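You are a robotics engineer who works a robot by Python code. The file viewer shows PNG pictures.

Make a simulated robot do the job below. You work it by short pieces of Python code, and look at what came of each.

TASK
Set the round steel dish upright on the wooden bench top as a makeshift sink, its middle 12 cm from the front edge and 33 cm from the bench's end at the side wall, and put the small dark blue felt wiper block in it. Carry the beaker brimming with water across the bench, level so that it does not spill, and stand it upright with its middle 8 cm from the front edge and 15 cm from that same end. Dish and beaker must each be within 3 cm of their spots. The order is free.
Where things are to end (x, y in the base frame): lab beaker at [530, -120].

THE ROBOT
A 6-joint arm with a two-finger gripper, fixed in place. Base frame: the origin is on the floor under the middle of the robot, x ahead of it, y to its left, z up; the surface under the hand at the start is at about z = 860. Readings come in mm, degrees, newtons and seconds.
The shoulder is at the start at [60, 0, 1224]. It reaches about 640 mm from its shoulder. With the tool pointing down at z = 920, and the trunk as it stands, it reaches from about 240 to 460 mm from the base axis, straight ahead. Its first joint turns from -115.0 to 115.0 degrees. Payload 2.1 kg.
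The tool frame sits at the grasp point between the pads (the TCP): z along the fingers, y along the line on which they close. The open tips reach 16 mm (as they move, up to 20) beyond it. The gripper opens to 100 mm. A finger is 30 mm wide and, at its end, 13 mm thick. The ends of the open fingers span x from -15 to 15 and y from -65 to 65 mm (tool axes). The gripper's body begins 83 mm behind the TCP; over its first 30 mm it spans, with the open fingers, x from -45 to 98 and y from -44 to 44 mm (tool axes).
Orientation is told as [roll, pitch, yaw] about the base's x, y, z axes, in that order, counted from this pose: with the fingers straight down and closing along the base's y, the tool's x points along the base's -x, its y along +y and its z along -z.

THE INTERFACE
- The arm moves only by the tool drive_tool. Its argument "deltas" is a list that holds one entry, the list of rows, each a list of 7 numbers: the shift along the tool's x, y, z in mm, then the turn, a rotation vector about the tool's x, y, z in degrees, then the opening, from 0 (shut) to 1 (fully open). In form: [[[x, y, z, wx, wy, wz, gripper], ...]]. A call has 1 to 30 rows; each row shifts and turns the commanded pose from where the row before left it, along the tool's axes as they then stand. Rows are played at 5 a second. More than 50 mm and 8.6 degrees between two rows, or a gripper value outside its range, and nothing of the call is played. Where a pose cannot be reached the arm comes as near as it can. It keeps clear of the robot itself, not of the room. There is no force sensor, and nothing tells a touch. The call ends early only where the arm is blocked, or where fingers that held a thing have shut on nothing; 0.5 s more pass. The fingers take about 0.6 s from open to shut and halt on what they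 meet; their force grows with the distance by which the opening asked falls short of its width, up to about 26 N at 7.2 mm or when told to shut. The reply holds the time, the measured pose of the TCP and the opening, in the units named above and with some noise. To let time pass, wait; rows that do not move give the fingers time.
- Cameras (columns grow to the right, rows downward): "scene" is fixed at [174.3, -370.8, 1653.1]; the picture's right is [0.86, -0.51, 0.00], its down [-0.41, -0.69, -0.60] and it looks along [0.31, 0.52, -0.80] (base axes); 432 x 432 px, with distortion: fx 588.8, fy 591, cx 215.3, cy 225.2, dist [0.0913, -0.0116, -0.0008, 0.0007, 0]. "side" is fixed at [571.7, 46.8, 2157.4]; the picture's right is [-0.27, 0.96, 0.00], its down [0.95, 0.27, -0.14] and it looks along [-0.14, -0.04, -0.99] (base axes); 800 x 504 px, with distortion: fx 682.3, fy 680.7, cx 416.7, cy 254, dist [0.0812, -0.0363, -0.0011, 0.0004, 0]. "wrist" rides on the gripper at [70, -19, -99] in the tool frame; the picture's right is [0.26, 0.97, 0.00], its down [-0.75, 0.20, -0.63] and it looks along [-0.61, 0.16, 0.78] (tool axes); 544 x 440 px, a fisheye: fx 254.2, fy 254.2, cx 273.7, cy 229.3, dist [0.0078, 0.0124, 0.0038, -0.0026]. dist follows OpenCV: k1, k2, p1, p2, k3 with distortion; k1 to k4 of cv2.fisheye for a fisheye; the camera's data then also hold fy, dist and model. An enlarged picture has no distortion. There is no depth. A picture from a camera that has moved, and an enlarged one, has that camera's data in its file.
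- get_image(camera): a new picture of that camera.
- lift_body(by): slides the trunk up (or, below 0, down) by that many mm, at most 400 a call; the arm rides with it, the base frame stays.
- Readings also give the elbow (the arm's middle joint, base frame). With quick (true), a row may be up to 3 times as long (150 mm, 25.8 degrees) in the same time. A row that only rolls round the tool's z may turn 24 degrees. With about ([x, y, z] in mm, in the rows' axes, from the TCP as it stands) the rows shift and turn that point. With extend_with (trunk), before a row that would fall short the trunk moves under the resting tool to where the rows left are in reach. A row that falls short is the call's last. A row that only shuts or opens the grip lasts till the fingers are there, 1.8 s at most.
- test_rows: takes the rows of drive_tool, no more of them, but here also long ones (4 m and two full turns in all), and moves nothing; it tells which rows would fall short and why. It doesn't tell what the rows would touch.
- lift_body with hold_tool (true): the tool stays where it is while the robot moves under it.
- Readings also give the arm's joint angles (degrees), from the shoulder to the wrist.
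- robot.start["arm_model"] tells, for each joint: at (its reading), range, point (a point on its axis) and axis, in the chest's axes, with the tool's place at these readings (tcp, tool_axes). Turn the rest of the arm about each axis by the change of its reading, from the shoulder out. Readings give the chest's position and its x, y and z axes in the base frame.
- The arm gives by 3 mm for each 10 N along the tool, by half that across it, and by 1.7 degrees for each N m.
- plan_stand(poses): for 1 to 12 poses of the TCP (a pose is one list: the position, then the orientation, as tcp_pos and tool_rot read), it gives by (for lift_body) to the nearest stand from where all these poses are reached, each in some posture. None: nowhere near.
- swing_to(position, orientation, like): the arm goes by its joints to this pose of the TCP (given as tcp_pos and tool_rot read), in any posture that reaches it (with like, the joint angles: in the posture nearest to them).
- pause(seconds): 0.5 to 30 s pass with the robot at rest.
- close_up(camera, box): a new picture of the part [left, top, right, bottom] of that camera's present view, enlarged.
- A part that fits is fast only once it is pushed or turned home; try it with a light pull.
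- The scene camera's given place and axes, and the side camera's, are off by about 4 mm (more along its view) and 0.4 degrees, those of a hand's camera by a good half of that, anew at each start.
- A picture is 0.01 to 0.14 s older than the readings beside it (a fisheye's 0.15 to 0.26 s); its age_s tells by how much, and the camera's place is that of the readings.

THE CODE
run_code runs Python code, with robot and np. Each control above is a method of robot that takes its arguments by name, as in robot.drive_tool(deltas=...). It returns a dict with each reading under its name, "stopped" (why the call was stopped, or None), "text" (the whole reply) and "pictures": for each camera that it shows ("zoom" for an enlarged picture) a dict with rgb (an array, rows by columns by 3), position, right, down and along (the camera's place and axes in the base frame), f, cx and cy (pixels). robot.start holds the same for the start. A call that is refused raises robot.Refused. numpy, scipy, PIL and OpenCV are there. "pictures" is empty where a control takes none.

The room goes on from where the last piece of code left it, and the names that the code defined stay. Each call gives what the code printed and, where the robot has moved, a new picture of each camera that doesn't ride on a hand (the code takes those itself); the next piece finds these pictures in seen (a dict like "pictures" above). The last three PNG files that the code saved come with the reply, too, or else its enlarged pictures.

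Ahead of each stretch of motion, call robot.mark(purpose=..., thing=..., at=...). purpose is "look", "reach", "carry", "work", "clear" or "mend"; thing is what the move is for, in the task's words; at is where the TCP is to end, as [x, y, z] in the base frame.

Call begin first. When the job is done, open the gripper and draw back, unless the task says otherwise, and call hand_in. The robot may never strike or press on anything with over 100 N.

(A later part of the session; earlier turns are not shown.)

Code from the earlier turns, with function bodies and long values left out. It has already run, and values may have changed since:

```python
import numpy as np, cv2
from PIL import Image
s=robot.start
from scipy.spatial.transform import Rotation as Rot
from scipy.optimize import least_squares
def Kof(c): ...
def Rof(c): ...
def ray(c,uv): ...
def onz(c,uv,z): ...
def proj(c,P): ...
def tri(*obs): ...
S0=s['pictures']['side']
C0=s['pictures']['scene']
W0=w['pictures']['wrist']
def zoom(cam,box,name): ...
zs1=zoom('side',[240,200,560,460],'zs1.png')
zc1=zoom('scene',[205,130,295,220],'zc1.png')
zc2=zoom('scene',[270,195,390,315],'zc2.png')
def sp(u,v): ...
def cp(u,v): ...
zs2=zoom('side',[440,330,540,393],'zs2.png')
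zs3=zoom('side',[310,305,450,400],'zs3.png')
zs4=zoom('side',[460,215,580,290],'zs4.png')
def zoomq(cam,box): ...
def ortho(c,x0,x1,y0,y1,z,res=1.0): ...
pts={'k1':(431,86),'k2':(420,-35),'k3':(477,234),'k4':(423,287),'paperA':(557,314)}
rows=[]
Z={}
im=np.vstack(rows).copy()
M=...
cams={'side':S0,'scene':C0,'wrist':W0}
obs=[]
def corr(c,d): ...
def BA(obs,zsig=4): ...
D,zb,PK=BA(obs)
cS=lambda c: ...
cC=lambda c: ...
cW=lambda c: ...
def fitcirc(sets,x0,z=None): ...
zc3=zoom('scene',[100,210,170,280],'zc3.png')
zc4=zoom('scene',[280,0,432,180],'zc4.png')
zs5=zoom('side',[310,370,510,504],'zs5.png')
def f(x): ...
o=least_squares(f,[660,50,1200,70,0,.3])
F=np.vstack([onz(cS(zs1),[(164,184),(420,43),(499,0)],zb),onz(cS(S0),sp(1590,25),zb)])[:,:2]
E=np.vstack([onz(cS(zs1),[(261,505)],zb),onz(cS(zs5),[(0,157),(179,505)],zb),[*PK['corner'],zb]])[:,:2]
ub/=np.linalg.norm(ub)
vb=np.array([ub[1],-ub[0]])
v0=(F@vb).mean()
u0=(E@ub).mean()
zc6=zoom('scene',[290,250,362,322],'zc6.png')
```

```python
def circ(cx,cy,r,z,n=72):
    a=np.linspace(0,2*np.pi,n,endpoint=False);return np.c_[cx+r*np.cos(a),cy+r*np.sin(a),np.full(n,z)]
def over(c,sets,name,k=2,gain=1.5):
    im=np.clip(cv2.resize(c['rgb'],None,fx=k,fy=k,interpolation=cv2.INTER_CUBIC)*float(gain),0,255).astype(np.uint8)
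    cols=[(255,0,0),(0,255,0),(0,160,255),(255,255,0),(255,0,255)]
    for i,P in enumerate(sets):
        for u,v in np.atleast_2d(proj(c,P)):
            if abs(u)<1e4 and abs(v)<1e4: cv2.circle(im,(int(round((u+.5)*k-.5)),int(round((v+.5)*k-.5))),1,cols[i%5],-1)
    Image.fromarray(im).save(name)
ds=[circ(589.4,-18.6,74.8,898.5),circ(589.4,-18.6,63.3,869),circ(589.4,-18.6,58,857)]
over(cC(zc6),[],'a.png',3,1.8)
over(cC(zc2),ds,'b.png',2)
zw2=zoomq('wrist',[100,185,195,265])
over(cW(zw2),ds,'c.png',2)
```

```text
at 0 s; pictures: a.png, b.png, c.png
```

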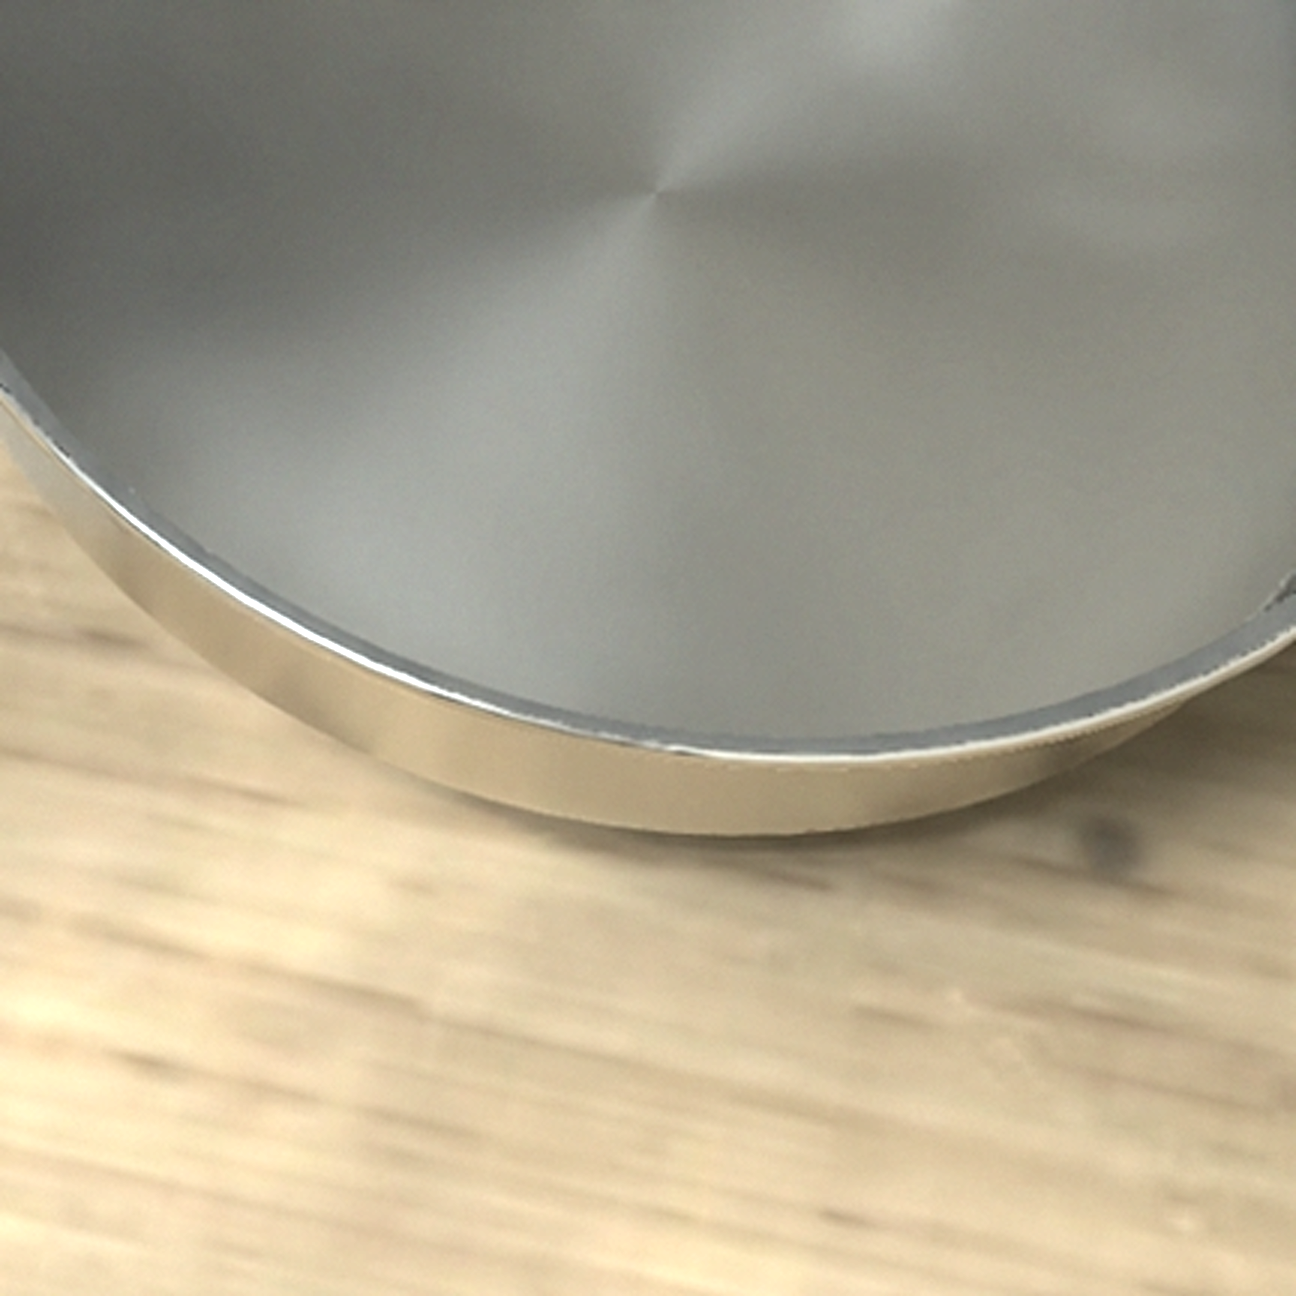

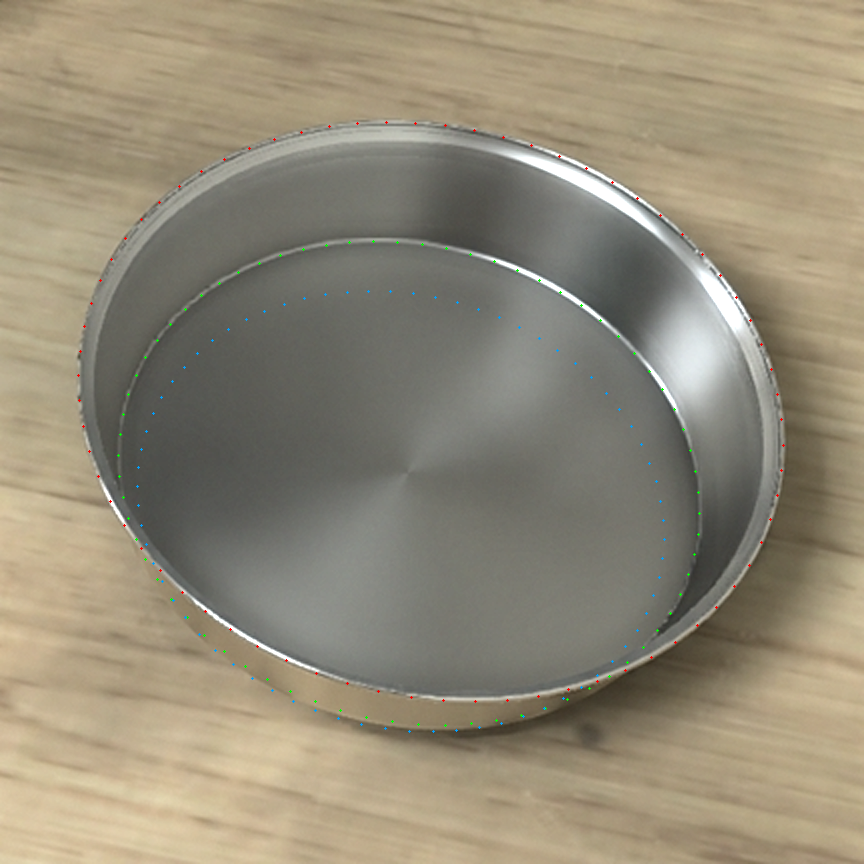

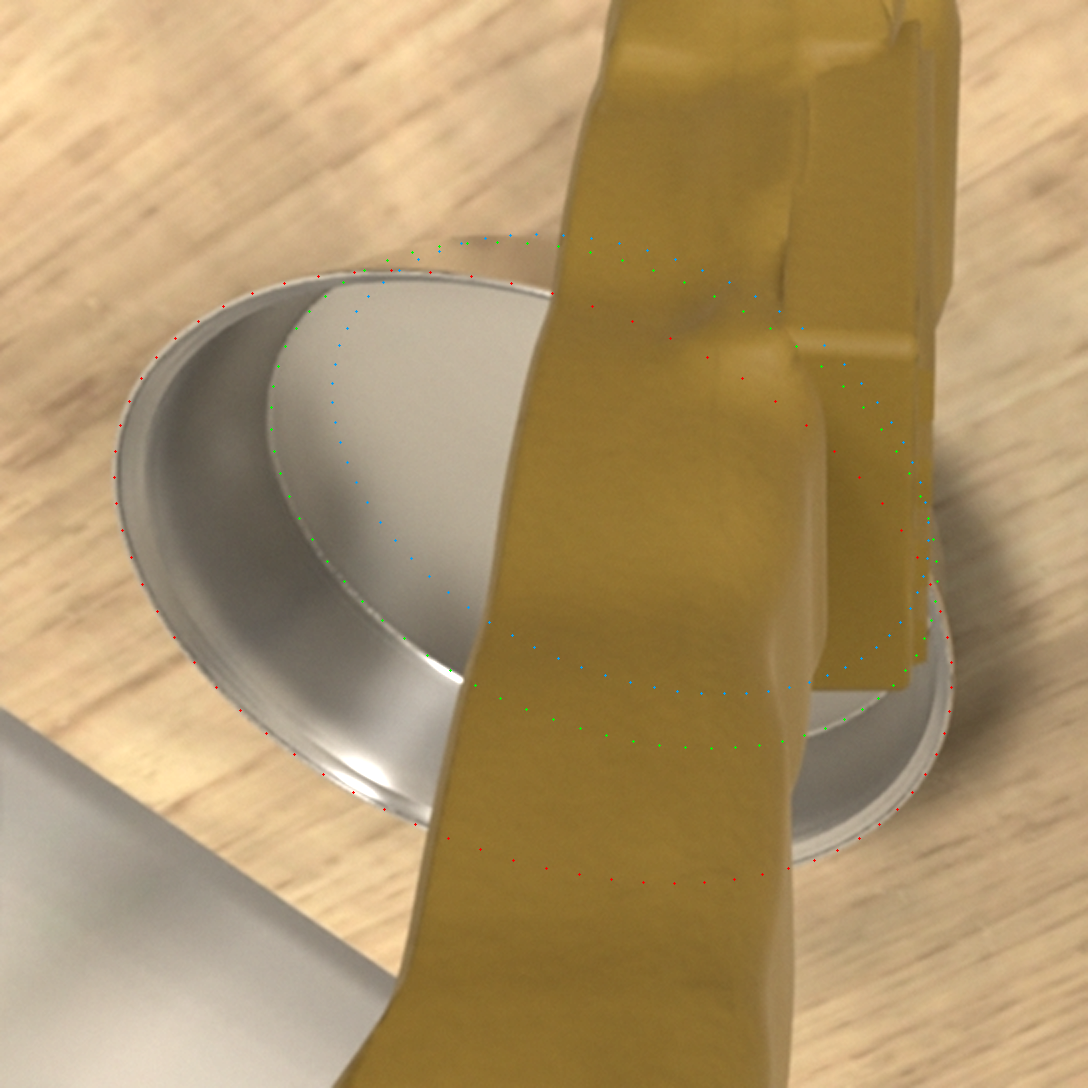

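```python
za=zoomq('wrist',[330,185,430,385]);over(za,[],'a.png',2,1.3)
zb_=zoomq('wrist',[95,140,215,360]);over(zb_,[],'b.png',2,1.3)
zc=zoomq('side',[470,180,600,262]);over(zc,[],'c.png',2,1.6)
R0=np.diag([-1.,1,-1])
def Rrpy(r): return Rot.from_euler('xyz',r,degrees=True).as_matrix()@R0
def rpy(R): return Rot.from_matrix(R@R0.T).as_euler('xyz',degrees=True)
def Rz(a): return Rot.from_euler('z',a,degrees=True).as_matrix()
def Rtilt(yaw,az,tilt):
    # fingers lean toward azimuth az by tilt
    ax=Rz(az)@np.array([0,-1.,0])
    return Rot.from_rotvec(np.radians(tilt)*ax).as_matrix()@Rz(yaw)@R0
P={'dg':([518.5,-16,893],Rtilt(88,-2,16)),'dp':([359,42,893],Rtilt(90,0,16)),'bg':([345,164,880],Rtilt(142,142,5)),'bp':([430,40,893],Rtilt(142,142,5)),
'kg':([550,161,915],Rtilt(180,0,50)),'kp':([530,-118,915],Rtilt(150,-30,50))}
for k,(p,R) in P.items(): print(k,R[:,2],robot.plan_stand(poses=[list(p)+list(rpy(R))])['text'])
print(robot.plan_stand(poses=[list(p)+list(rpy(R)) for p,R in P.values()]))
```

```text
dg [ 0.28 -0.01 -0.96] by: -100.0
dp [ 0.28  0.   -0.96] by: 0.0
bg [-0.07  0.05 -1.  ] by: -100.0
bp [-0.07  0.05 -1.  ] by: -100.0
kg [ 0.77  0.   -0.64] by: -200.0
kp [ 0.66 -0.38 -0.64] by: -100.0
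{'stopped': None, 'text': 'by: -100.0', 'by': -100.0, 'pictures': {}}
at 0 s; pictures: scene, side, a.png, b.png, c.png
```

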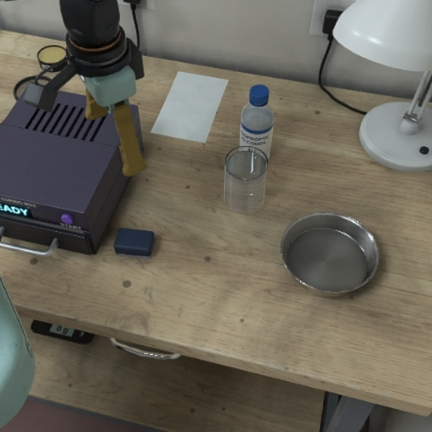

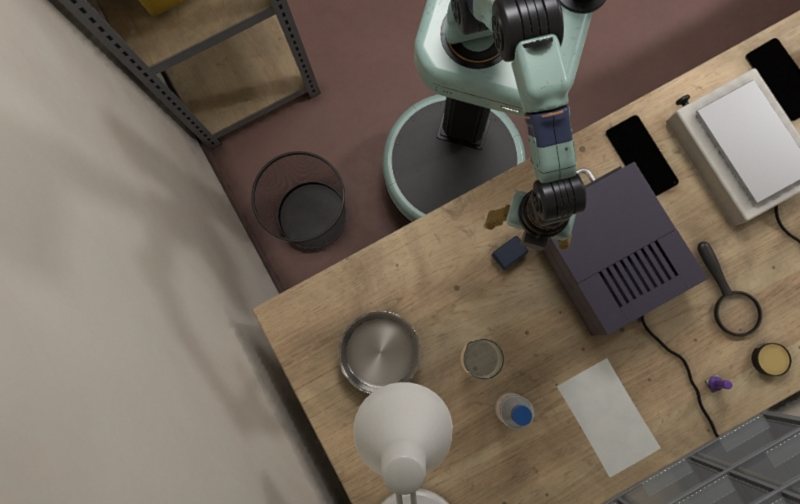

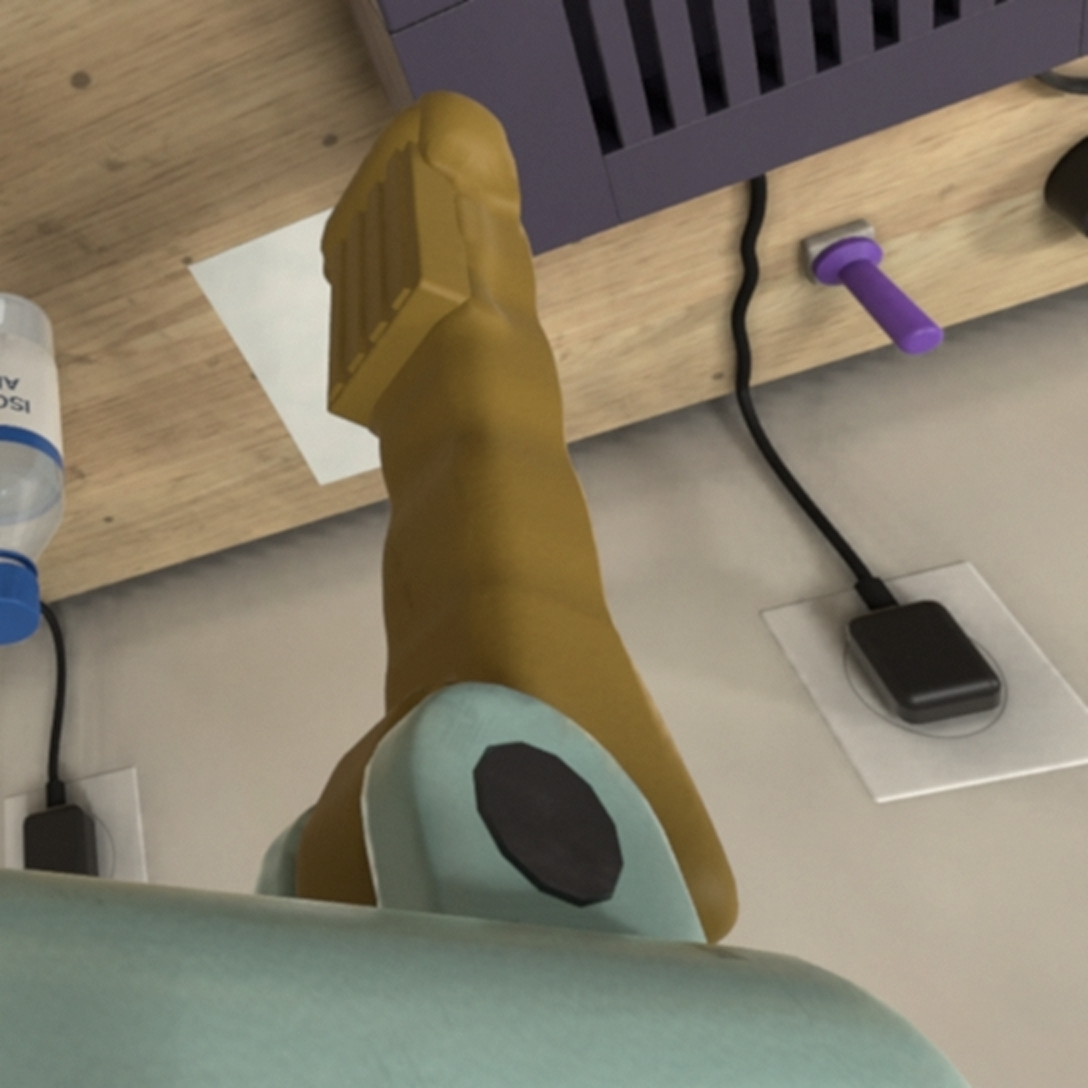

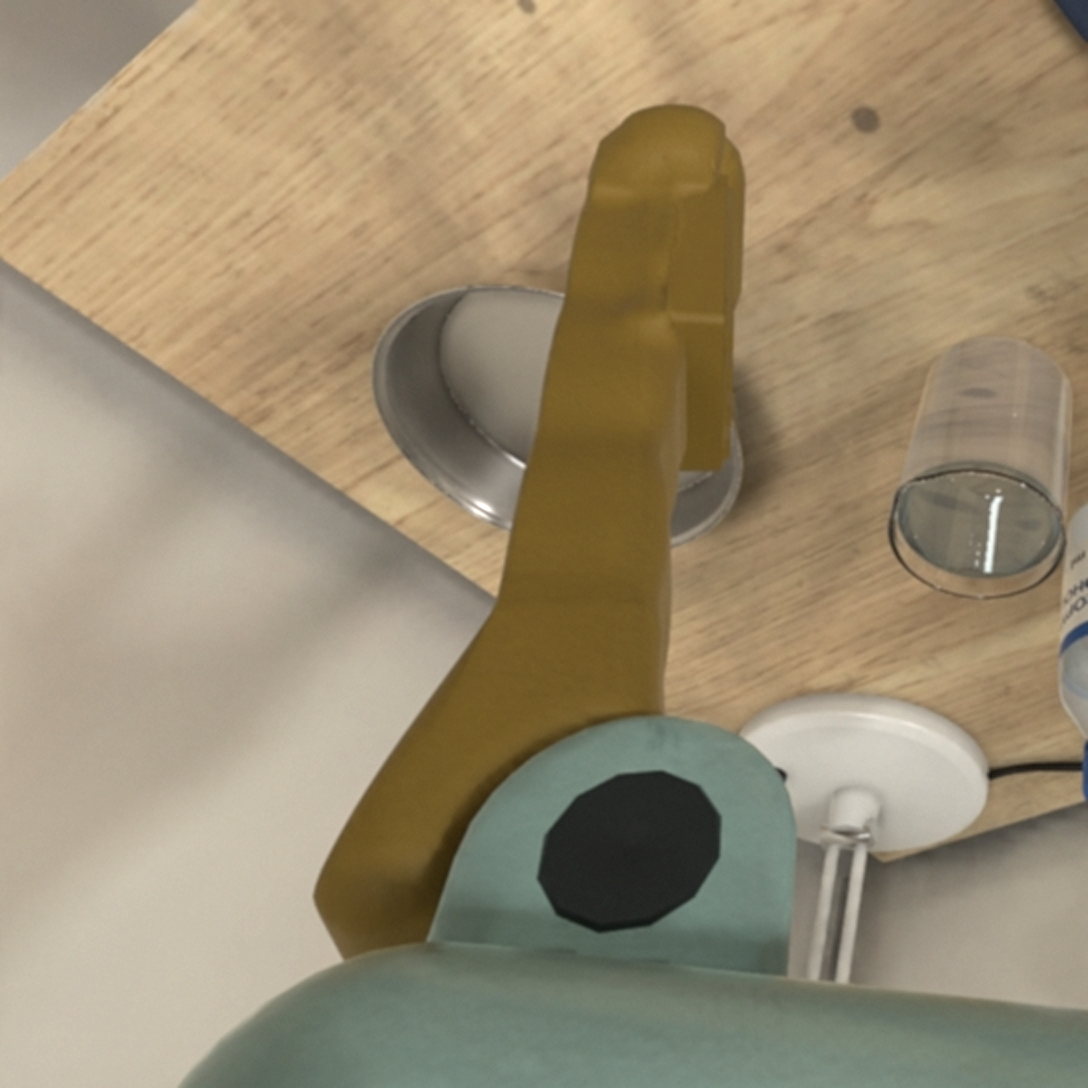

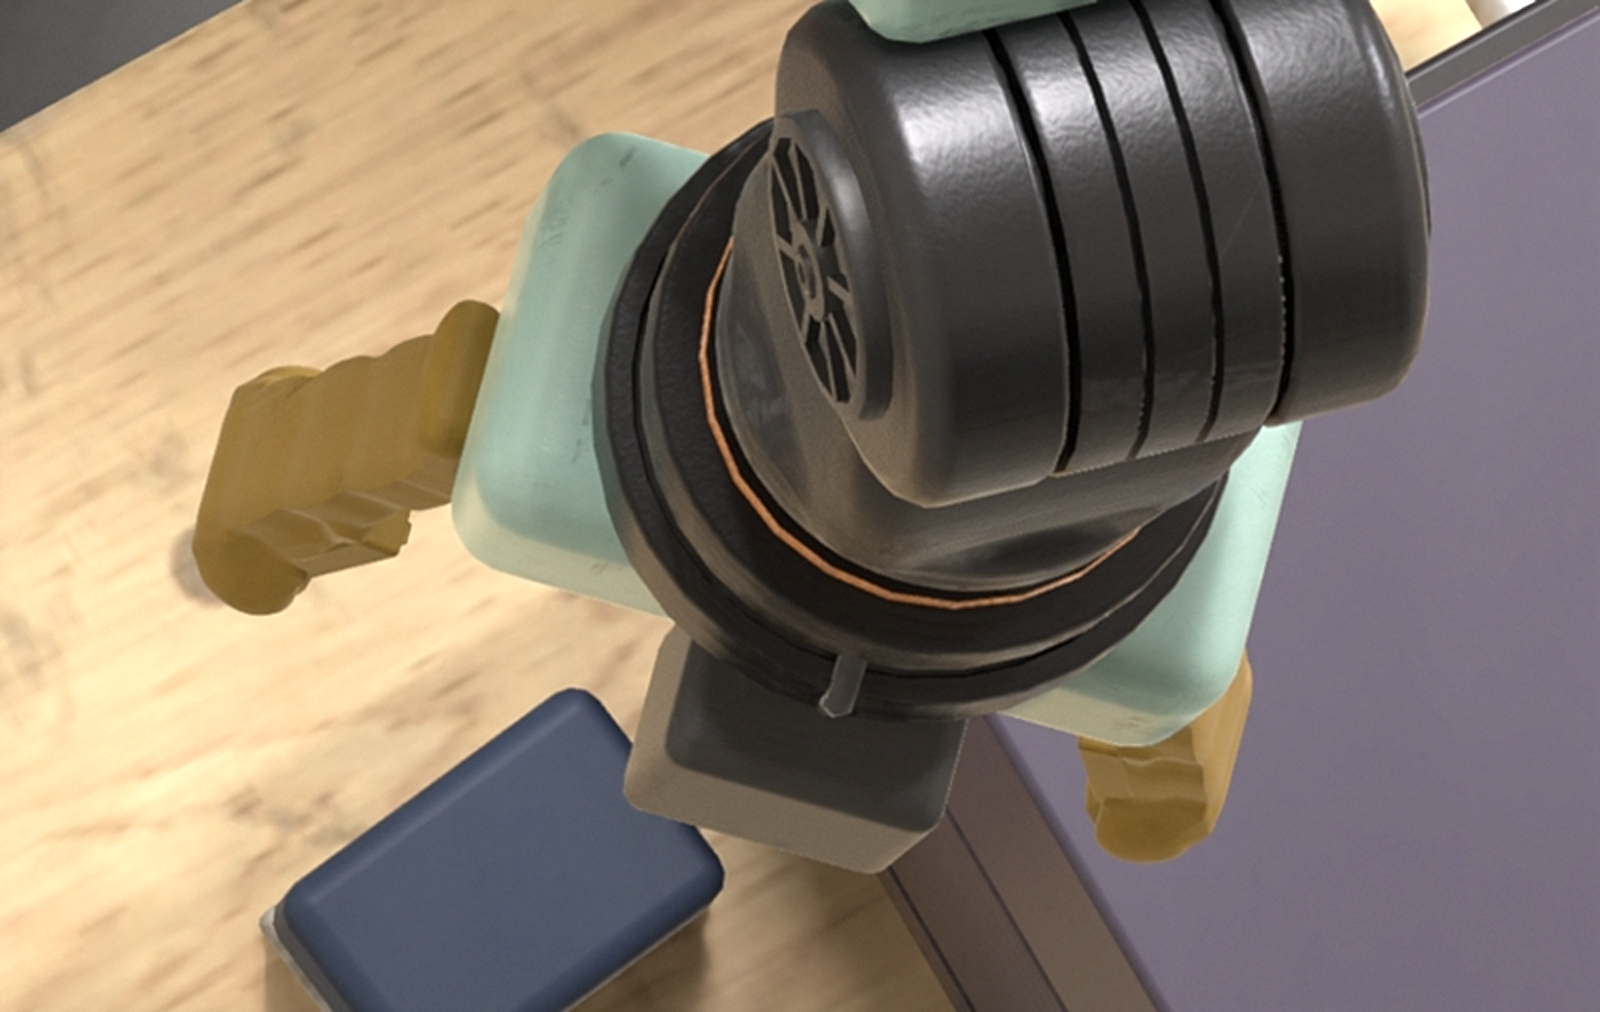

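```python
Rt=Rrpy(s['tool_rot']);pt=np.array(s['tcp_pos'])
def onx(c,uv,x):
    d=ray(c,uv)@Rt;o=(np.array(c['position'])-pt)@Rt
    return o+d*((x-o[0])/d[:,0:1])
print('right pad',onx(cW(za),[sp(413,148),sp(420,283),sp(440,92)],12),onx(cW(za),[sp(330,412),sp(332,245)],-12),'pivot',onx(cW(za),[sp(548,822)],15))
print('left pad',onx(cW(zb_),[sp(722,185),sp(725,320),sp(680,105)],12),onx(cW(zb_),[sp(728,468)],-12),'pivot',onx(cW(zb_),[sp(630,850)],15))
am=s['arm_model']
def fk(q,ch):
    T=np.eye(4);ps=[]
    for i in range(7):
        ps.append((T@np.r_[am['point'][i],1])[:3]+ch)
        if i==2: continue
        a=np.array(am['axis'][i]);p=np.array(am['point'][i]);R=Rot.from_rotvec(a/np.linalg.norm(a)*np.radians(q[i]-am['at'][i])).as_matrix()
        A=np.eye(4);A[:3,:3]=R;A[:3,3]=p-R@p;T=T@A
    return (T@np.r_[am['tcp'],1])[:3]+ch,T[:3,:3]@np.array(am['tool_axes']).T,ps
def ik(p,R,ch,q0):
    def f(q):
        a,B,_=fk(q,ch);return np.r_[a-p,200*Rot.from_matrix(B@R.T).as_rotvec(),q[2]]
    o=least_squares(f,q0);return o.x,np.linalg.norm(o.fun)
for dz in (0,-60,-100,-150):
    ch=np.array([0.8,1.7,1223.4+dz]);q=np.array(am['at'])
    print(dz)
    for k,(p,R) in P.items():
        q,e=ik(np.array(p),R,ch,np.r_[0,50,0,80,0,40,q[6]]);print('  ',k,q.round(0),round(e,1))
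zc7=zoomq('scene',[0,260,172,432]);over(zc7,[],'a.png',2,1.3)
zs7=zoomq('side',[380,0,680,190]);over(zs7,[],'b.png',2,1.3)
for z in (950,1000,1050,1100): print(z,onz(cS(S0),[sp(830,100),sp(850,165),sp(890,193),sp(1040,230),sp(1160,130)],z)[:,:2].round(0).tolist(),onz(cC(C0),[cp(0,830),cp(103,1090),cp(70,1220),cp(0,1283)],z)[:,:2].round(0).tolist())
```

```text
right pad [[ 12.    49.41   4.66]
 [ 12.    41.06 -21.65]
 [ 12.    59.11  21.11]] [[-12.    44.22 -17.64]
 [-12.    53.6   15.22]] pivot [[ 15.    29.03 -74.32]]
left pad [[ 12.   -50.57   4.65]
 [ 12.   -42.5  -21.11]
 [ 12.   -61.24  22.57]] [[-12.   -43.17 -16.62]] pivot [[ 15.   -31.59 -74.19]]
0
   dg [  2.  87.  -0.  41.   0.  36. -90.] 0.0
   dp [-10.  60.  -0. 118.  11. -14. -91.] 0.0
   bg [ -27.   71.   -0.   82.    9.   30. -123.] 0.0
   bp [  -4.   80.   -0.   54.    4.   49. -141.] 0.0
   kg [ -26.   87.   -0.   59.   59.  -23. -219.] 0.0
   kp [   6.   80.    0.   77.   38.  -30. -198.] 0.0
-60
   dg [  2.  73.   0.  54.   0.  38. -90.] 0.0
   dp [ -10.   45.   -0.  125.   26.   -6. -107.] 0.0
   bg [ -27.   58.    0.   89.    8.   35. -122.] 0.0
   bp [  -4.   67.    0.   64.    4.   53. -141.] 0.0
   kg [ -26.   72.    0.   73.   61.  -23. -222.] 0.0
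   kp [   6.   66.   -0.   89.   41.  -28. -201.] 0.0
-100
   dg [  2.  65.  -0.  57.   0.  42. -90.] 0.0
   dp [-10.  35.   0. 127. -45.   4. -36.] 0.0
   bg [ -27.   50.   -0.   92.    7.   40. -121.] 0.0
   bp [  -4.   60.   -0.   66.    4.   58. -140.] 0.0
   kg [ -26.   63.   -0.   78.   69.  -21. -230.] 0.0
   kp [   6.   57.   -0.   93.   47.  -25. -208.] 0.0
-150
   dg [  2.  58.  -0.  56.   0.  49. -90.] 0.0
   dp [-10.  23.   0. 127. -10.  15. -71.] 0.0
   bg [ -27.   42.    0.   92.    6.   49. -119.] 0.0
   bp [  -4.   53.   -0.   65.    4.   66. -140.] 0.0
   kg [ -26.   54.    0.   81.   85.  -20. -247.] 0.0
   kp [   6.   47.    0.   96.   60.  -21. -223.] 0.0
950 [[37.0, -108.0], [92.0, -74.0], [108.0, -31.0], [105.0, 110.0], [-16.0, 192.0]] [[142.0, 155.0], [138.0, 10.0], [108.0, -36.0], [77.0, -45.0]]
1000 [[59.0, -102.0], [112.0, -69.0], [127.0, -28.0], [124.0, 108.0], [8.0, 186.0]] [[144.0, 118.0], [140.0, -17.0], [113.0, -60.0], [84.0, -68.0]]
1050 [[82.0, -95.0], [132.0, -64.0], [146.0, -25.0], [144.0, 105.0], [33.0, 180.0]] [[146.0, 80.0], [143.0, -45.0], [117.0, -83.0], [91.0, -92.0]]
1100 [[104.0, -89.0], [152.0, -59.0], [166.0, -21.0], [163.0, 102.0], [57.0, 174.0]] [[149.0, 42.0], [146.0, -72.0], [122.0, -107.0], [98.0, -115.0]]
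at 0 s; pictures: a.png, b.png
```

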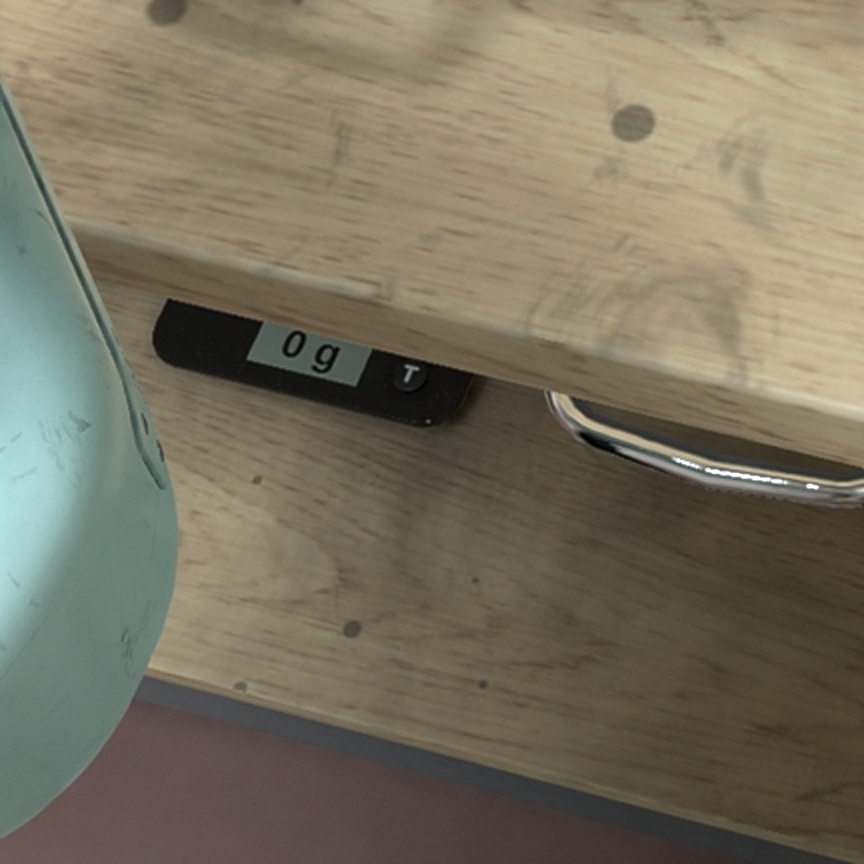

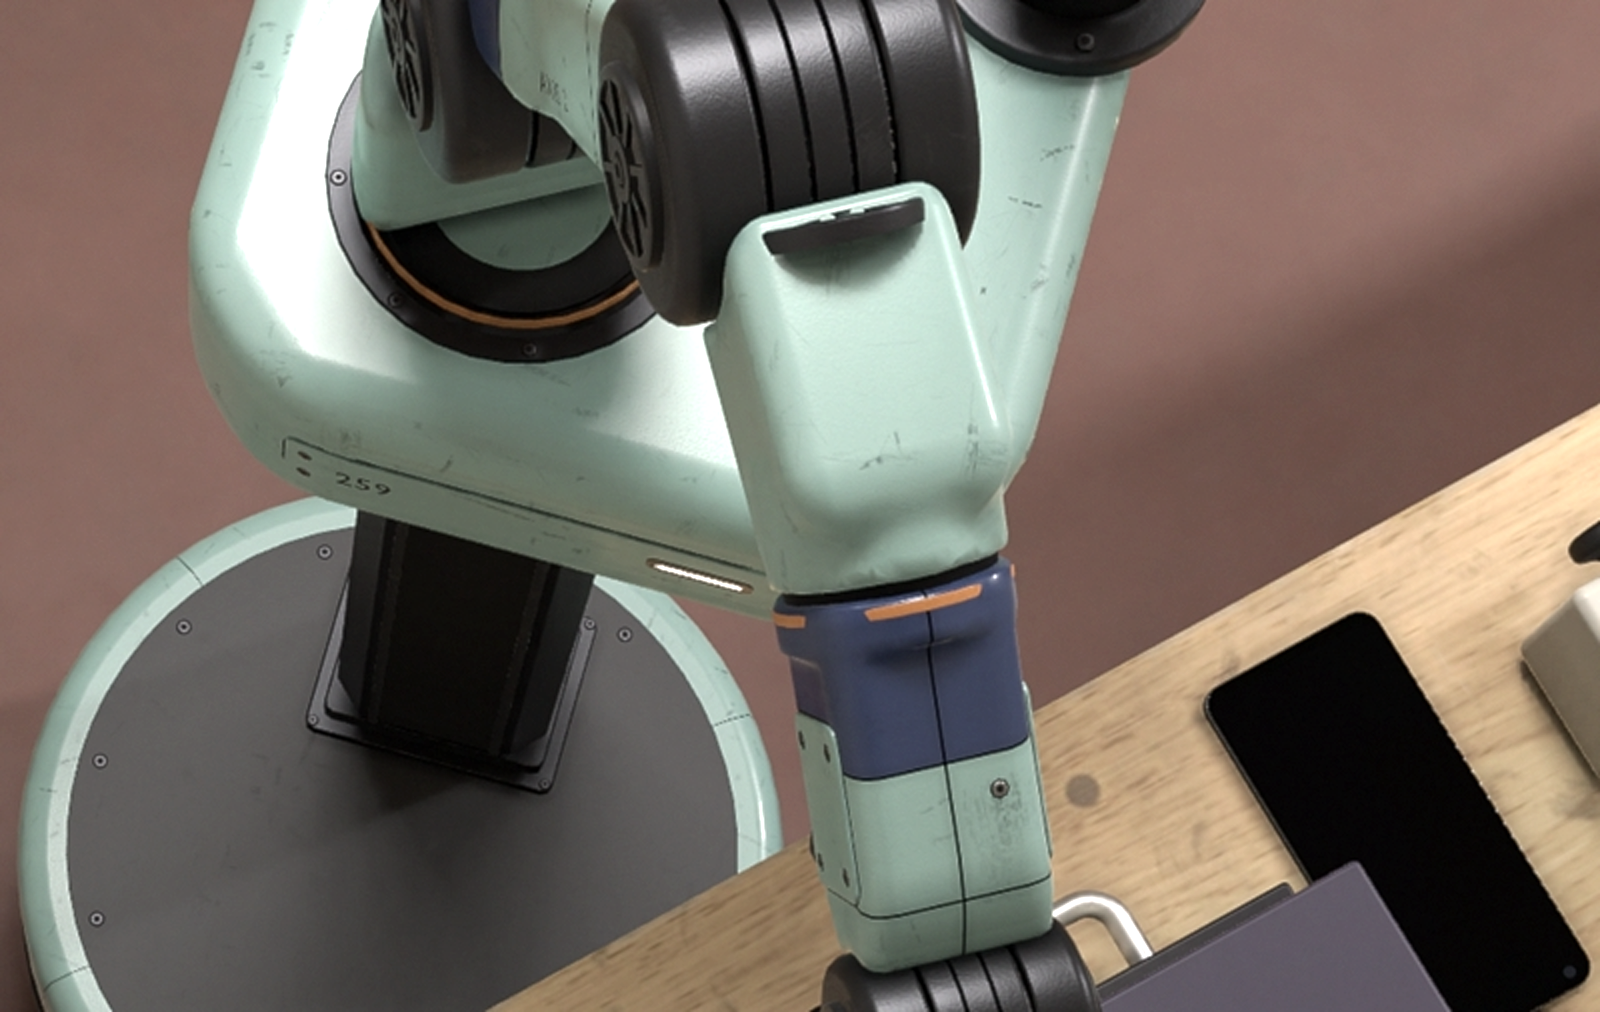

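```python
from scipy.spatial.transform import Slerp
def rows_to(p,R,poses):
    rows=[]
    for q,S,g in poses:
        rows.append([*(R.T@(np.array(q)-p)),*np.degrees(Rot.from_matrix(R.T@S).as_rotvec()),float(g)]);p,R=np.array(q,float),S
    return [[float(x) for x in r] for r in rows]
def dvec(a): return np.array([np.cos(np.radians(a)),np.sin(np.radians(a)),0])
def dishpose(c,phi,tilt=30,zt=881,rt=68):
    R=Rtilt(phi+270,phi+180,tilt)
    tip=np.array([c[0],c[1],zt])+rt*dvec(phi)
    return tip-11*R[:,2],R
def beakpose(c,psi,tilt=63,z=917): return np.array([c[0],c[1],z],float),Rtilt(180+psi,psi,tilt)
dg=dishpose((589.4,-18.6),-165);dp=dishpose((430,41),-130)
bg=(np.array([345,164.5,880]),Rtilt(142,142,6));bp=(np.array([430,41,893.]),Rtilt(142,142,6))
kg=beakpose((550.5,161.3),33);kp=beakpose((529,-117),1)
up=np.array([0,0,1.])
seq=[('dpre',dg[0]-70*dg[1][:,2],dg[1]),('dg',*dg),('dl',dg[0]+35*up,dg[1]),('dl2',dp[0]+35*up,dp[1]),('dp',*dp),('dr',dp[0]-50*dp[1][:,2],dp[1]),
('bpre',bg[0]+70*up,bg[1]),('bg',*bg),('bl',bg[0]+70*up,bg[1]),('bl2',bp[0]+60*up,bp[1]),('bp',*bp),('br',bp[0]+60*up,bp[1]),
('kpre',kg[0]-80*kg[1][:,2],kg[1]),('kg',*kg),('kl',kg[0]+55*up,kg[1]),('kl2',kp[0]+55*up,kp[1]),('kp',*kp),('kr',kp[0]-90*kp[1][:,2],kp[1])]
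for dz in (0,-80):
    ch=np.array([0.8,1.7,1223.4+dz]);q=np.array(am['at']);print(dz)
    for k,p,R in seq:
        q,e=ik(p,R,ch,q);print('  ',k,p.round(0),q.round(0),round(e,1))
print(robot.test_rows(deltas=[rows_to(pt,Rt,[(p,R,1) for k,p,R in seq])])['text'])
```

```text
0
   dpre [485. -47. 951.] [ 14.  60.   0.  91. -96. -14. -19.] 0.0
   dg [518. -38. 891.] [  11.   80.    0.   66. -117.  -14.    5.] 0.0
   dl [518. -38. 926.] [  11.   72.    0.   73. -121.  -15.   10.] 0.0
   dl2 [383. -15. 926.] [ 22.  60.  -0. 110. -91. -28. -68.] 0.0
   dp [383. -15. 891.] [ 22.  68.   0. 104. -86. -28. -74.] 0.0
   dr [367. -34. 934.] [ 27.  57.   0. 113. -95. -29. -70.] 0.0
   bpre [345. 164. 950.] [ -26.   57.   -0.   89.    9.   37. -123.] 0.0
   bg [345. 164. 880.] [ -26.   72.    0.   81.   11.   31. -125.] 0.0
   bl [345. 164. 950.] [ -26.   57.    0.   89.    9.   37. -123.] 0.0
   bl2 [430.  41. 953.] [  -4.   68.    0.   62.    5.   55. -141.] 0.0
   bp [430.  41. 893.] [  -4.   81.   -0.   52.    5.   52. -142.] 0.0
   br [430.  41. 953.] [  -4.   68.   -0.   62.    5.   55. -141.] 0.0
   kpre [491. 122. 953.] [  -3.   75.   -0.  100.  -31.  -59. -177.] 0.0
   kg [550. 161. 917.] [  -9.   92.    0.   63.  -33.  -41. -165.] 0.0
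   kl [550. 161. 972.] [  -9.   77.   -0.   79.  -33.  -42. -166.] 0.0
   kl2 [ 529. -117.  972.] [  24.   73.   -0.   92.  -30.  -50. -172.] 0.0
   kp [ 529. -117.  917.] [  24.   87.    0.   79.  -29.  -50. -172.] 0.0
   kr [ 449. -118.  958.] [  33.   72.   -0.  113.  -32.  -68. -183.] 0.0
-80
   dpre [485. -47. 951.] [  14.   45.    0.   96.   48.   19. -162.] 0.0
   dg [518. -38. 891.] [  11.   62.    0.   79.   48.   17. -159.] 0.0
   dl [518. -38. 926.] [  11.   56.   -0.   81.   39.   20. -150.] 0.0
   dl2 [383. -15. 926.] [  22.   41.    0.  117.   68.   31. -224.] 0.0
   dp [383. -15. 891.] [  22.   49.   -0.  115.   78.   29. -236.] 0.0
   dr [367. -34. 934.] [  27.   38.   -0.  119.   64.   33. -225.] 0.0
   bpre [345. 164. 950.] [ -26.   42.    0.   91.    7.   50. -120.] 0.0
   bg [345. 164. 880.] [ -26.   55.    0.   90.    9.   38. -123.] 0.0
   bl [345. 164. 950.] [ -26.   42.   -0.   91.    7.   50. -120.] 0.0
   bl2 [430.  41. 953.] [  -4.   56.    0.   63.    4.   66. -140.] 0.0
   bp [430.  41. 893.] [  -4.   64.   -0.   63.    5.   57. -141.] 0.0
   br [430.  41. 953.] [  -4.   56.   -0.   63.    4.   66. -140.] 0.0
   kpre [491. 122. 953.] [  -3.   55.   -0.  113.  -34.  -53. -173.] 0.0
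   kg [550. 161. 917.] [  -9.   71.   -0.   84.  -33.  -41. -165.] 0.0
   kl [550. 161. 972.] [  -9.   59.    0.   91.  -37.  -37. -160.] 0.0
   kl2 [ 529. -117.  972.] [  24.   54.    0.  104.  -33.  -44. -167.] 0.0
   kp [ 529. -117.  917.] [  24.   67.    0.   97.  -30.  -48. -171.] 0.0
   kr [ 449. -118.  958.] [  33.   51.   -0.  126.  -35.  -61. -178.] 0.0
would fall short: row 1, 2, 4, 5, 6, 7, 13, 18 (row 1: joint 6 at its end (1 is at the shoulder); short by 31.0 mm and 11.0 degrees; another posture of the arm reaches the last pose; with extend_with the robot looks for a place from which the rows are in reach)
at 0 s; pictures: scene, side
```

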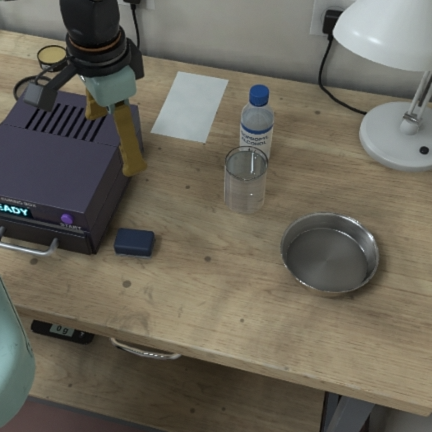

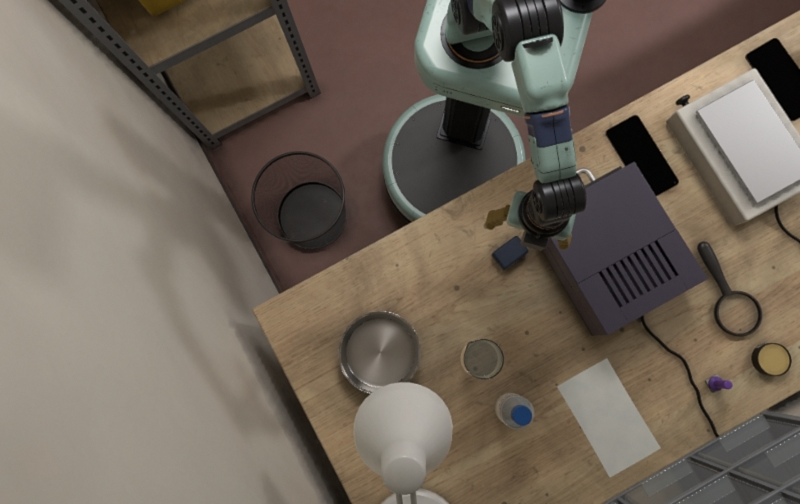

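```python
def dishpose(c,phi,tilt=29,zt=882,rt=68):
    R=Rtilt(phi+90,phi+180,tilt)
    tip=np.array([c[0],c[1],zt])+rt*dvec(phi)
    return tip-11*R[:,2],R
def lean(yaw,tilt): return Rtilt(yaw,yaw+180,tilt)
dg=dishpose((589.4,-18.6),-160);dp=dishpose((430,41),-135)
bg=(np.array([344.5,165,885]),lean(-38,18));bp=(np.array([430,41,897.]),lean(-105,18))
kg=beakpose((550.5,161.3),36);kp=beakpose((529,-117),10)
seq=[('dpre',dg[0]-70*dg[1][:,2],dg[1]),('dg',*dg),('dl',dg[0]+35*up,dg[1]),('dl2',dp[0]+35*up,dp[1]),('dp',*dp),('dr',dp[0]-50*dp[1][:,2],dp[1]),
('bpre',bg[0]-60*bg[1][:,2],bg[1]),('bg',*bg),('bl',bg[0]-70*bg[1][:,2],bg[1]),('bl2',bp[0]+60*up,bp[1]),('bp',*bp),('br',bp[0]+60*up,bp[1]),
('kpre',kg[0]-80*kg[1][:,2],kg[1]),('kg',*kg),('kl',kg[0]+55*up,kg[1]),('kl2',kp[0]+55*up,kp[1]),('kp',*kp),('kr',kp[0]-110*kp[1][:,2],kp[1])]
def dense(p,R,seq,n=10):
    for k,q,S in seq:
        sl=Slerp([0,1],Rot.from_matrix([R,S]))
        for i in range(1,n+1): yield (k if i==n else None),p+(q-p)*i/n,sl(i/n).as_matrix()
        p,R=q,S
for dz in (0,-100):
    ch=np.array([0.8,1.7,1223.4+dz]);q=np.array(am['at']);print(dz)
    for k,p,R in dense(pt+dz*up,Rt,seq):
        q,e=ik(p,R,ch,q)
        if k or e>1: print('  ',k,p.round(0),q.round(0),round(e,1))
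print(robot.test_rows(deltas=[rows_to(pt,Rt,[(p,R,1) for k,p,R in seq])])['text'])
```

```text
0
   dpre [489. -55. 953.] [16. 62.  0. 85. 64. 18. -5.] 0.0
   dg [520. -44. 892.] [13. 82. -0. 60. 50. 20. 12.] 0.0
   dl [520. -44. 927.] [13. 74. -0. 67. 48. 21. 15.] 0.0
   dl2 [378. -11. 927.] [ 20.  58.   0. 115. 101.  27. -74.] 0.0
   dp [378. -11. 892.] [ 20.  67.  -0. 109. 108.  27. -82.] 0.0
   dr [361. -28. 935.] [ 25.  55.   0. 119.  98.  27. -77.] 0.0
   bpre [359. 154. 942.] [-17.  67.  -0.  72.  18.  54.  43.] 0.0
   bg [344. 165. 885.] [-20.  77.   0.  68.  21.  46.  42.] 0.0
   bl [362. 152. 952.] [-17.  65.  -0.  72.  18.  55.  43.] 0.0
   bl2 [430.  41. 957.] [ 4. 60. -0. 82. 29. 38. 78.] 0.0
   bp [430.  41. 897.] [ 4. 73.  0. 74. 33. 34. 73.] 0.0
   br [430.  41. 957.] [ 4. 60.  0. 82. 29. 38. 78.] 0.0
   kpre [493. 119. 953.] [ -1.  75.  -0.  98. 142.  57.   5.] 0.0
   kg [550. 161. 917.] [ -8.  93.  -0.  61. 140.  41.  19.] 0.0
   kl [550. 161. 972.] [ -8.  78.  -0.  77. 140.  41.  18.] 0.0
   kl2 [ 529. -117.  972.] [ 29.  75.  -0.  86. 132.  49.  16.] 0.0
   kp [ 529. -117.  917.] [ 29.  89.  -0.  71. 132.  49.  16.] 0.0
   kr [ 432. -134.  967.] [ 43.  70.   0. 109. 126.  63.   0.] 0.0
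-100
   dpre [489. -55. 953.] [16. 44.  0. 89. 37. 28. 24.] 0.0
   dg [520. -44. 892.] [13. 60.  0. 75. 38. 25. 25.] 0.0
   dl [520. -44. 927.] [13. 54.  0. 76. 33. 29. 31.] 0.0
   dl2 [378. -11. 927.] [ 20.  33.   0. 122.  68.  28. -37.] 0.0
   dp [378. -11. 892.] [ 20.  42.   0. 121.  81.  26. -52.] 0.0
   dr [361. -28. 935.] [ 25.  30.  -0. 125.  64.  30. -38.] 0.0
   bpre [359. 154. 942.] [-17.  50.  -0.  75.  16.  67.  47.] 0.0
   bg [344. 165. 885.] [-20.  56.   0.  80.  19.  55.  45.] 0.0
   bl [362. 152. 952.] [-17.  49.  -0.  74.  16.  69.  48.] 0.0
   bl2 [430.  41. 957.] [ 4. 44. -0. 83. 22. 53. 87.] 0.0
   bp [430.  41. 897.] [ 4. 53. -0. 84. 26. 43. 81.] 0.0
   br [430.  41. 957.] [ 4. 44. -0. 83. 22. 53. 87.] 0.0
   kpre [493. 119. 953.] [ -1.  51.  -0. 113. 138.  50.  12.] 0.0
   kg [550. 161. 917.] [ -8.  67.  -0.  85. 139.  40.  20.] 0.0
   kl [550. 161. 972.] [ -8.  55.  -0.  91. 133.  35.  27.] 0.0
   kl2 [ 529. -117.  972.] [ 29.  52.   0.  99. 125.  43.  27.] 0.0
   kp [ 529. -117.  917.] [ 29.  64.  -0.  93. 130.  47.  19.] 0.0
   kr [ 432. -134.  967.] [ 43.  45.   0. 123. 121.  56.  12.] 0.0
every row is in reach
at 0 s; pictures: scene, side
```

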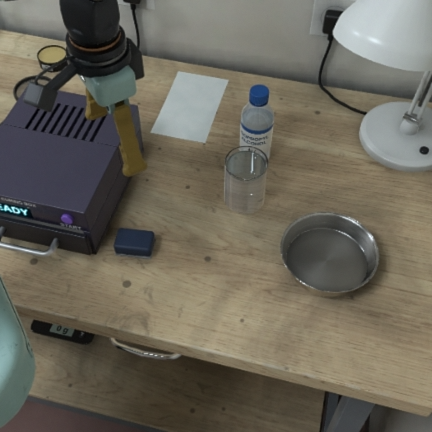

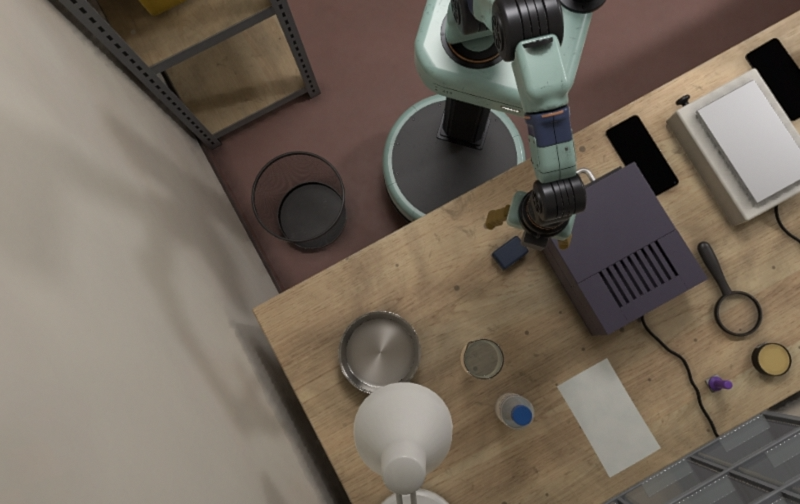

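```python
from scipy.ndimage import gaussian_filter1d
cur=dict(p=pt.copy(),R=Rt.copy(),g=1.0,q=np.array(s['joint angles']),ch=np.array(s['chest position']))
def path(way,n,round_=12,prof='sin'):
    W=[(cur['p'],cur['R'],cur['g'])]+[(np.array(p,float),R,g) for p,R,g in way]
    L=[0]
    for a,b in zip(W,W[1:]): L.append(L[-1]+max(np.linalg.norm(b[0]-a[0]),4*np.degrees(Rot.from_matrix(a[1].T@b[1]).magnitude()),1e-3))
    N=1001;ss=np.linspace(0,L[-1],N)
    X=np.array([np.interp(ss,L,[np.r_[w_[0],w_[2]][i] for w_ in W]) for i in range(4)]).T
    Q=Slerp(L,Rot.from_matrix([w_[1] for w_ in W]))(np.clip(ss,0,L[-1])).as_quat()
    for i in range(1,N):
        if Q[i]@Q[i-1]<0:Q[i]*=-1
    A=np.c_[X,Q]
    B=np.pad(A,((N-1,N-1),(0,0)),mode='reflect',reflect_type='odd')
    A=gaussian_filter1d(B,max(round_/L[-1]*N,.1),axis=0)[N-1:2*N-1]
    t=np.arange(1,n+1)/n
    if prof=='sin': u=(1-np.cos(np.pi*t))/2
    elif prof=='jerk': u=10*t**3-15*t**4+6*t**5
    else:
        tt=np.linspace(0,1,1001);v=np.clip(np.minimum(tt,1-tt)/.25,0,1);c=np.cumsum(v);u=np.interp(t,tt,c/c[-1])
    out=[]
    for ui in u:
        a=np.array([np.interp(ui*L[-1],ss,A[:,i]) for i in range(8)])
        out.append((a[:3],Rot.from_quat(a[4:]).as_matrix(),float(np.clip(round(a[3],4),0,1))))
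    out[-1]=W[-1]
    return out
def go(poses,dry=False):
    rows=rows_to(cur['p'],cur['R'],poses);r=np.array(rows)
    print('max step',np.linalg.norm(r[:,:3],axis=1).max().round(1),np.linalg.norm(r[:,3:6],axis=1).max().round(1))
    t=robot.test_rows(deltas=[rows])['text'];print(t)
    if dry:
        q=cur['q']
        for p,R,g in poses:
            q,e=ik(p,R,cur['ch'],q);print(p.round(0),g,q.round(0),round(e,1))
        return
    assert t.startswith('every row')
    o=robot.drive_tool(deltas=[rows]);print(o['text']);print('stopped',o['stopped'])
    cur.update(p=poses[-1][0],R=poses[-1][1],g=poses[-1][2],q=np.array(o['joint angles']),ch=np.array(o['chest position']))
    print('err',np.array(o['tcp_pos'])-cur['p'],np.degrees(Rot.from_matrix(Rrpy(o['tool_rot'])@cur['R'].T).as_rotvec()))
    return o
dpre=dg[0]-50*Rtilt(0,20,22)[:,2]
robot.mark(purpose='reach',thing='round steel dish',at=[float(x) for x in dg[0].round(0)])
o=go(path([(dpre-35*Rtilt(0,20,22)[:,2],dg[1],.26),(dpre,dg[1],.26)],17,20,'trap'))
W1=robot.get_image(camera='wrist')['pictures']['wrist']
over(cW(W1),ds+[np.array([[*v,zb] for v in PK.values()])],'a.png',2,1.2)
```

```text
max step 26.4 6.6
every row is in reach
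t: 3.9
tcp_pos: [502.7, -50.8, 936.1]
tool_rot: [28.7, 0.1, -70.1]
grip_width: 27.5
joint angles: [14.2, 68.4, 0.0, 76.3, 56.0, 19.1, 4.9]
elbow: [269.5, -50.6, 1276.1]
joints allow a turn about the tool's z of: [170.0, -170.0]
trunk travel left (down, up): [-859.0, 131.0]
chest position: [0.9, 1.6, 1223.4]
chest axes: [[1.0, 0.0, -0.0001], [0.0, 1.0, -0.0002], [0.0001, 0.0002, 1.0]]
stopped None
err [-0.19 -0.71 -1.88] [-0.01  0.32 -0.1 ]
at 4 s; pictures: scene, side, a.png
```

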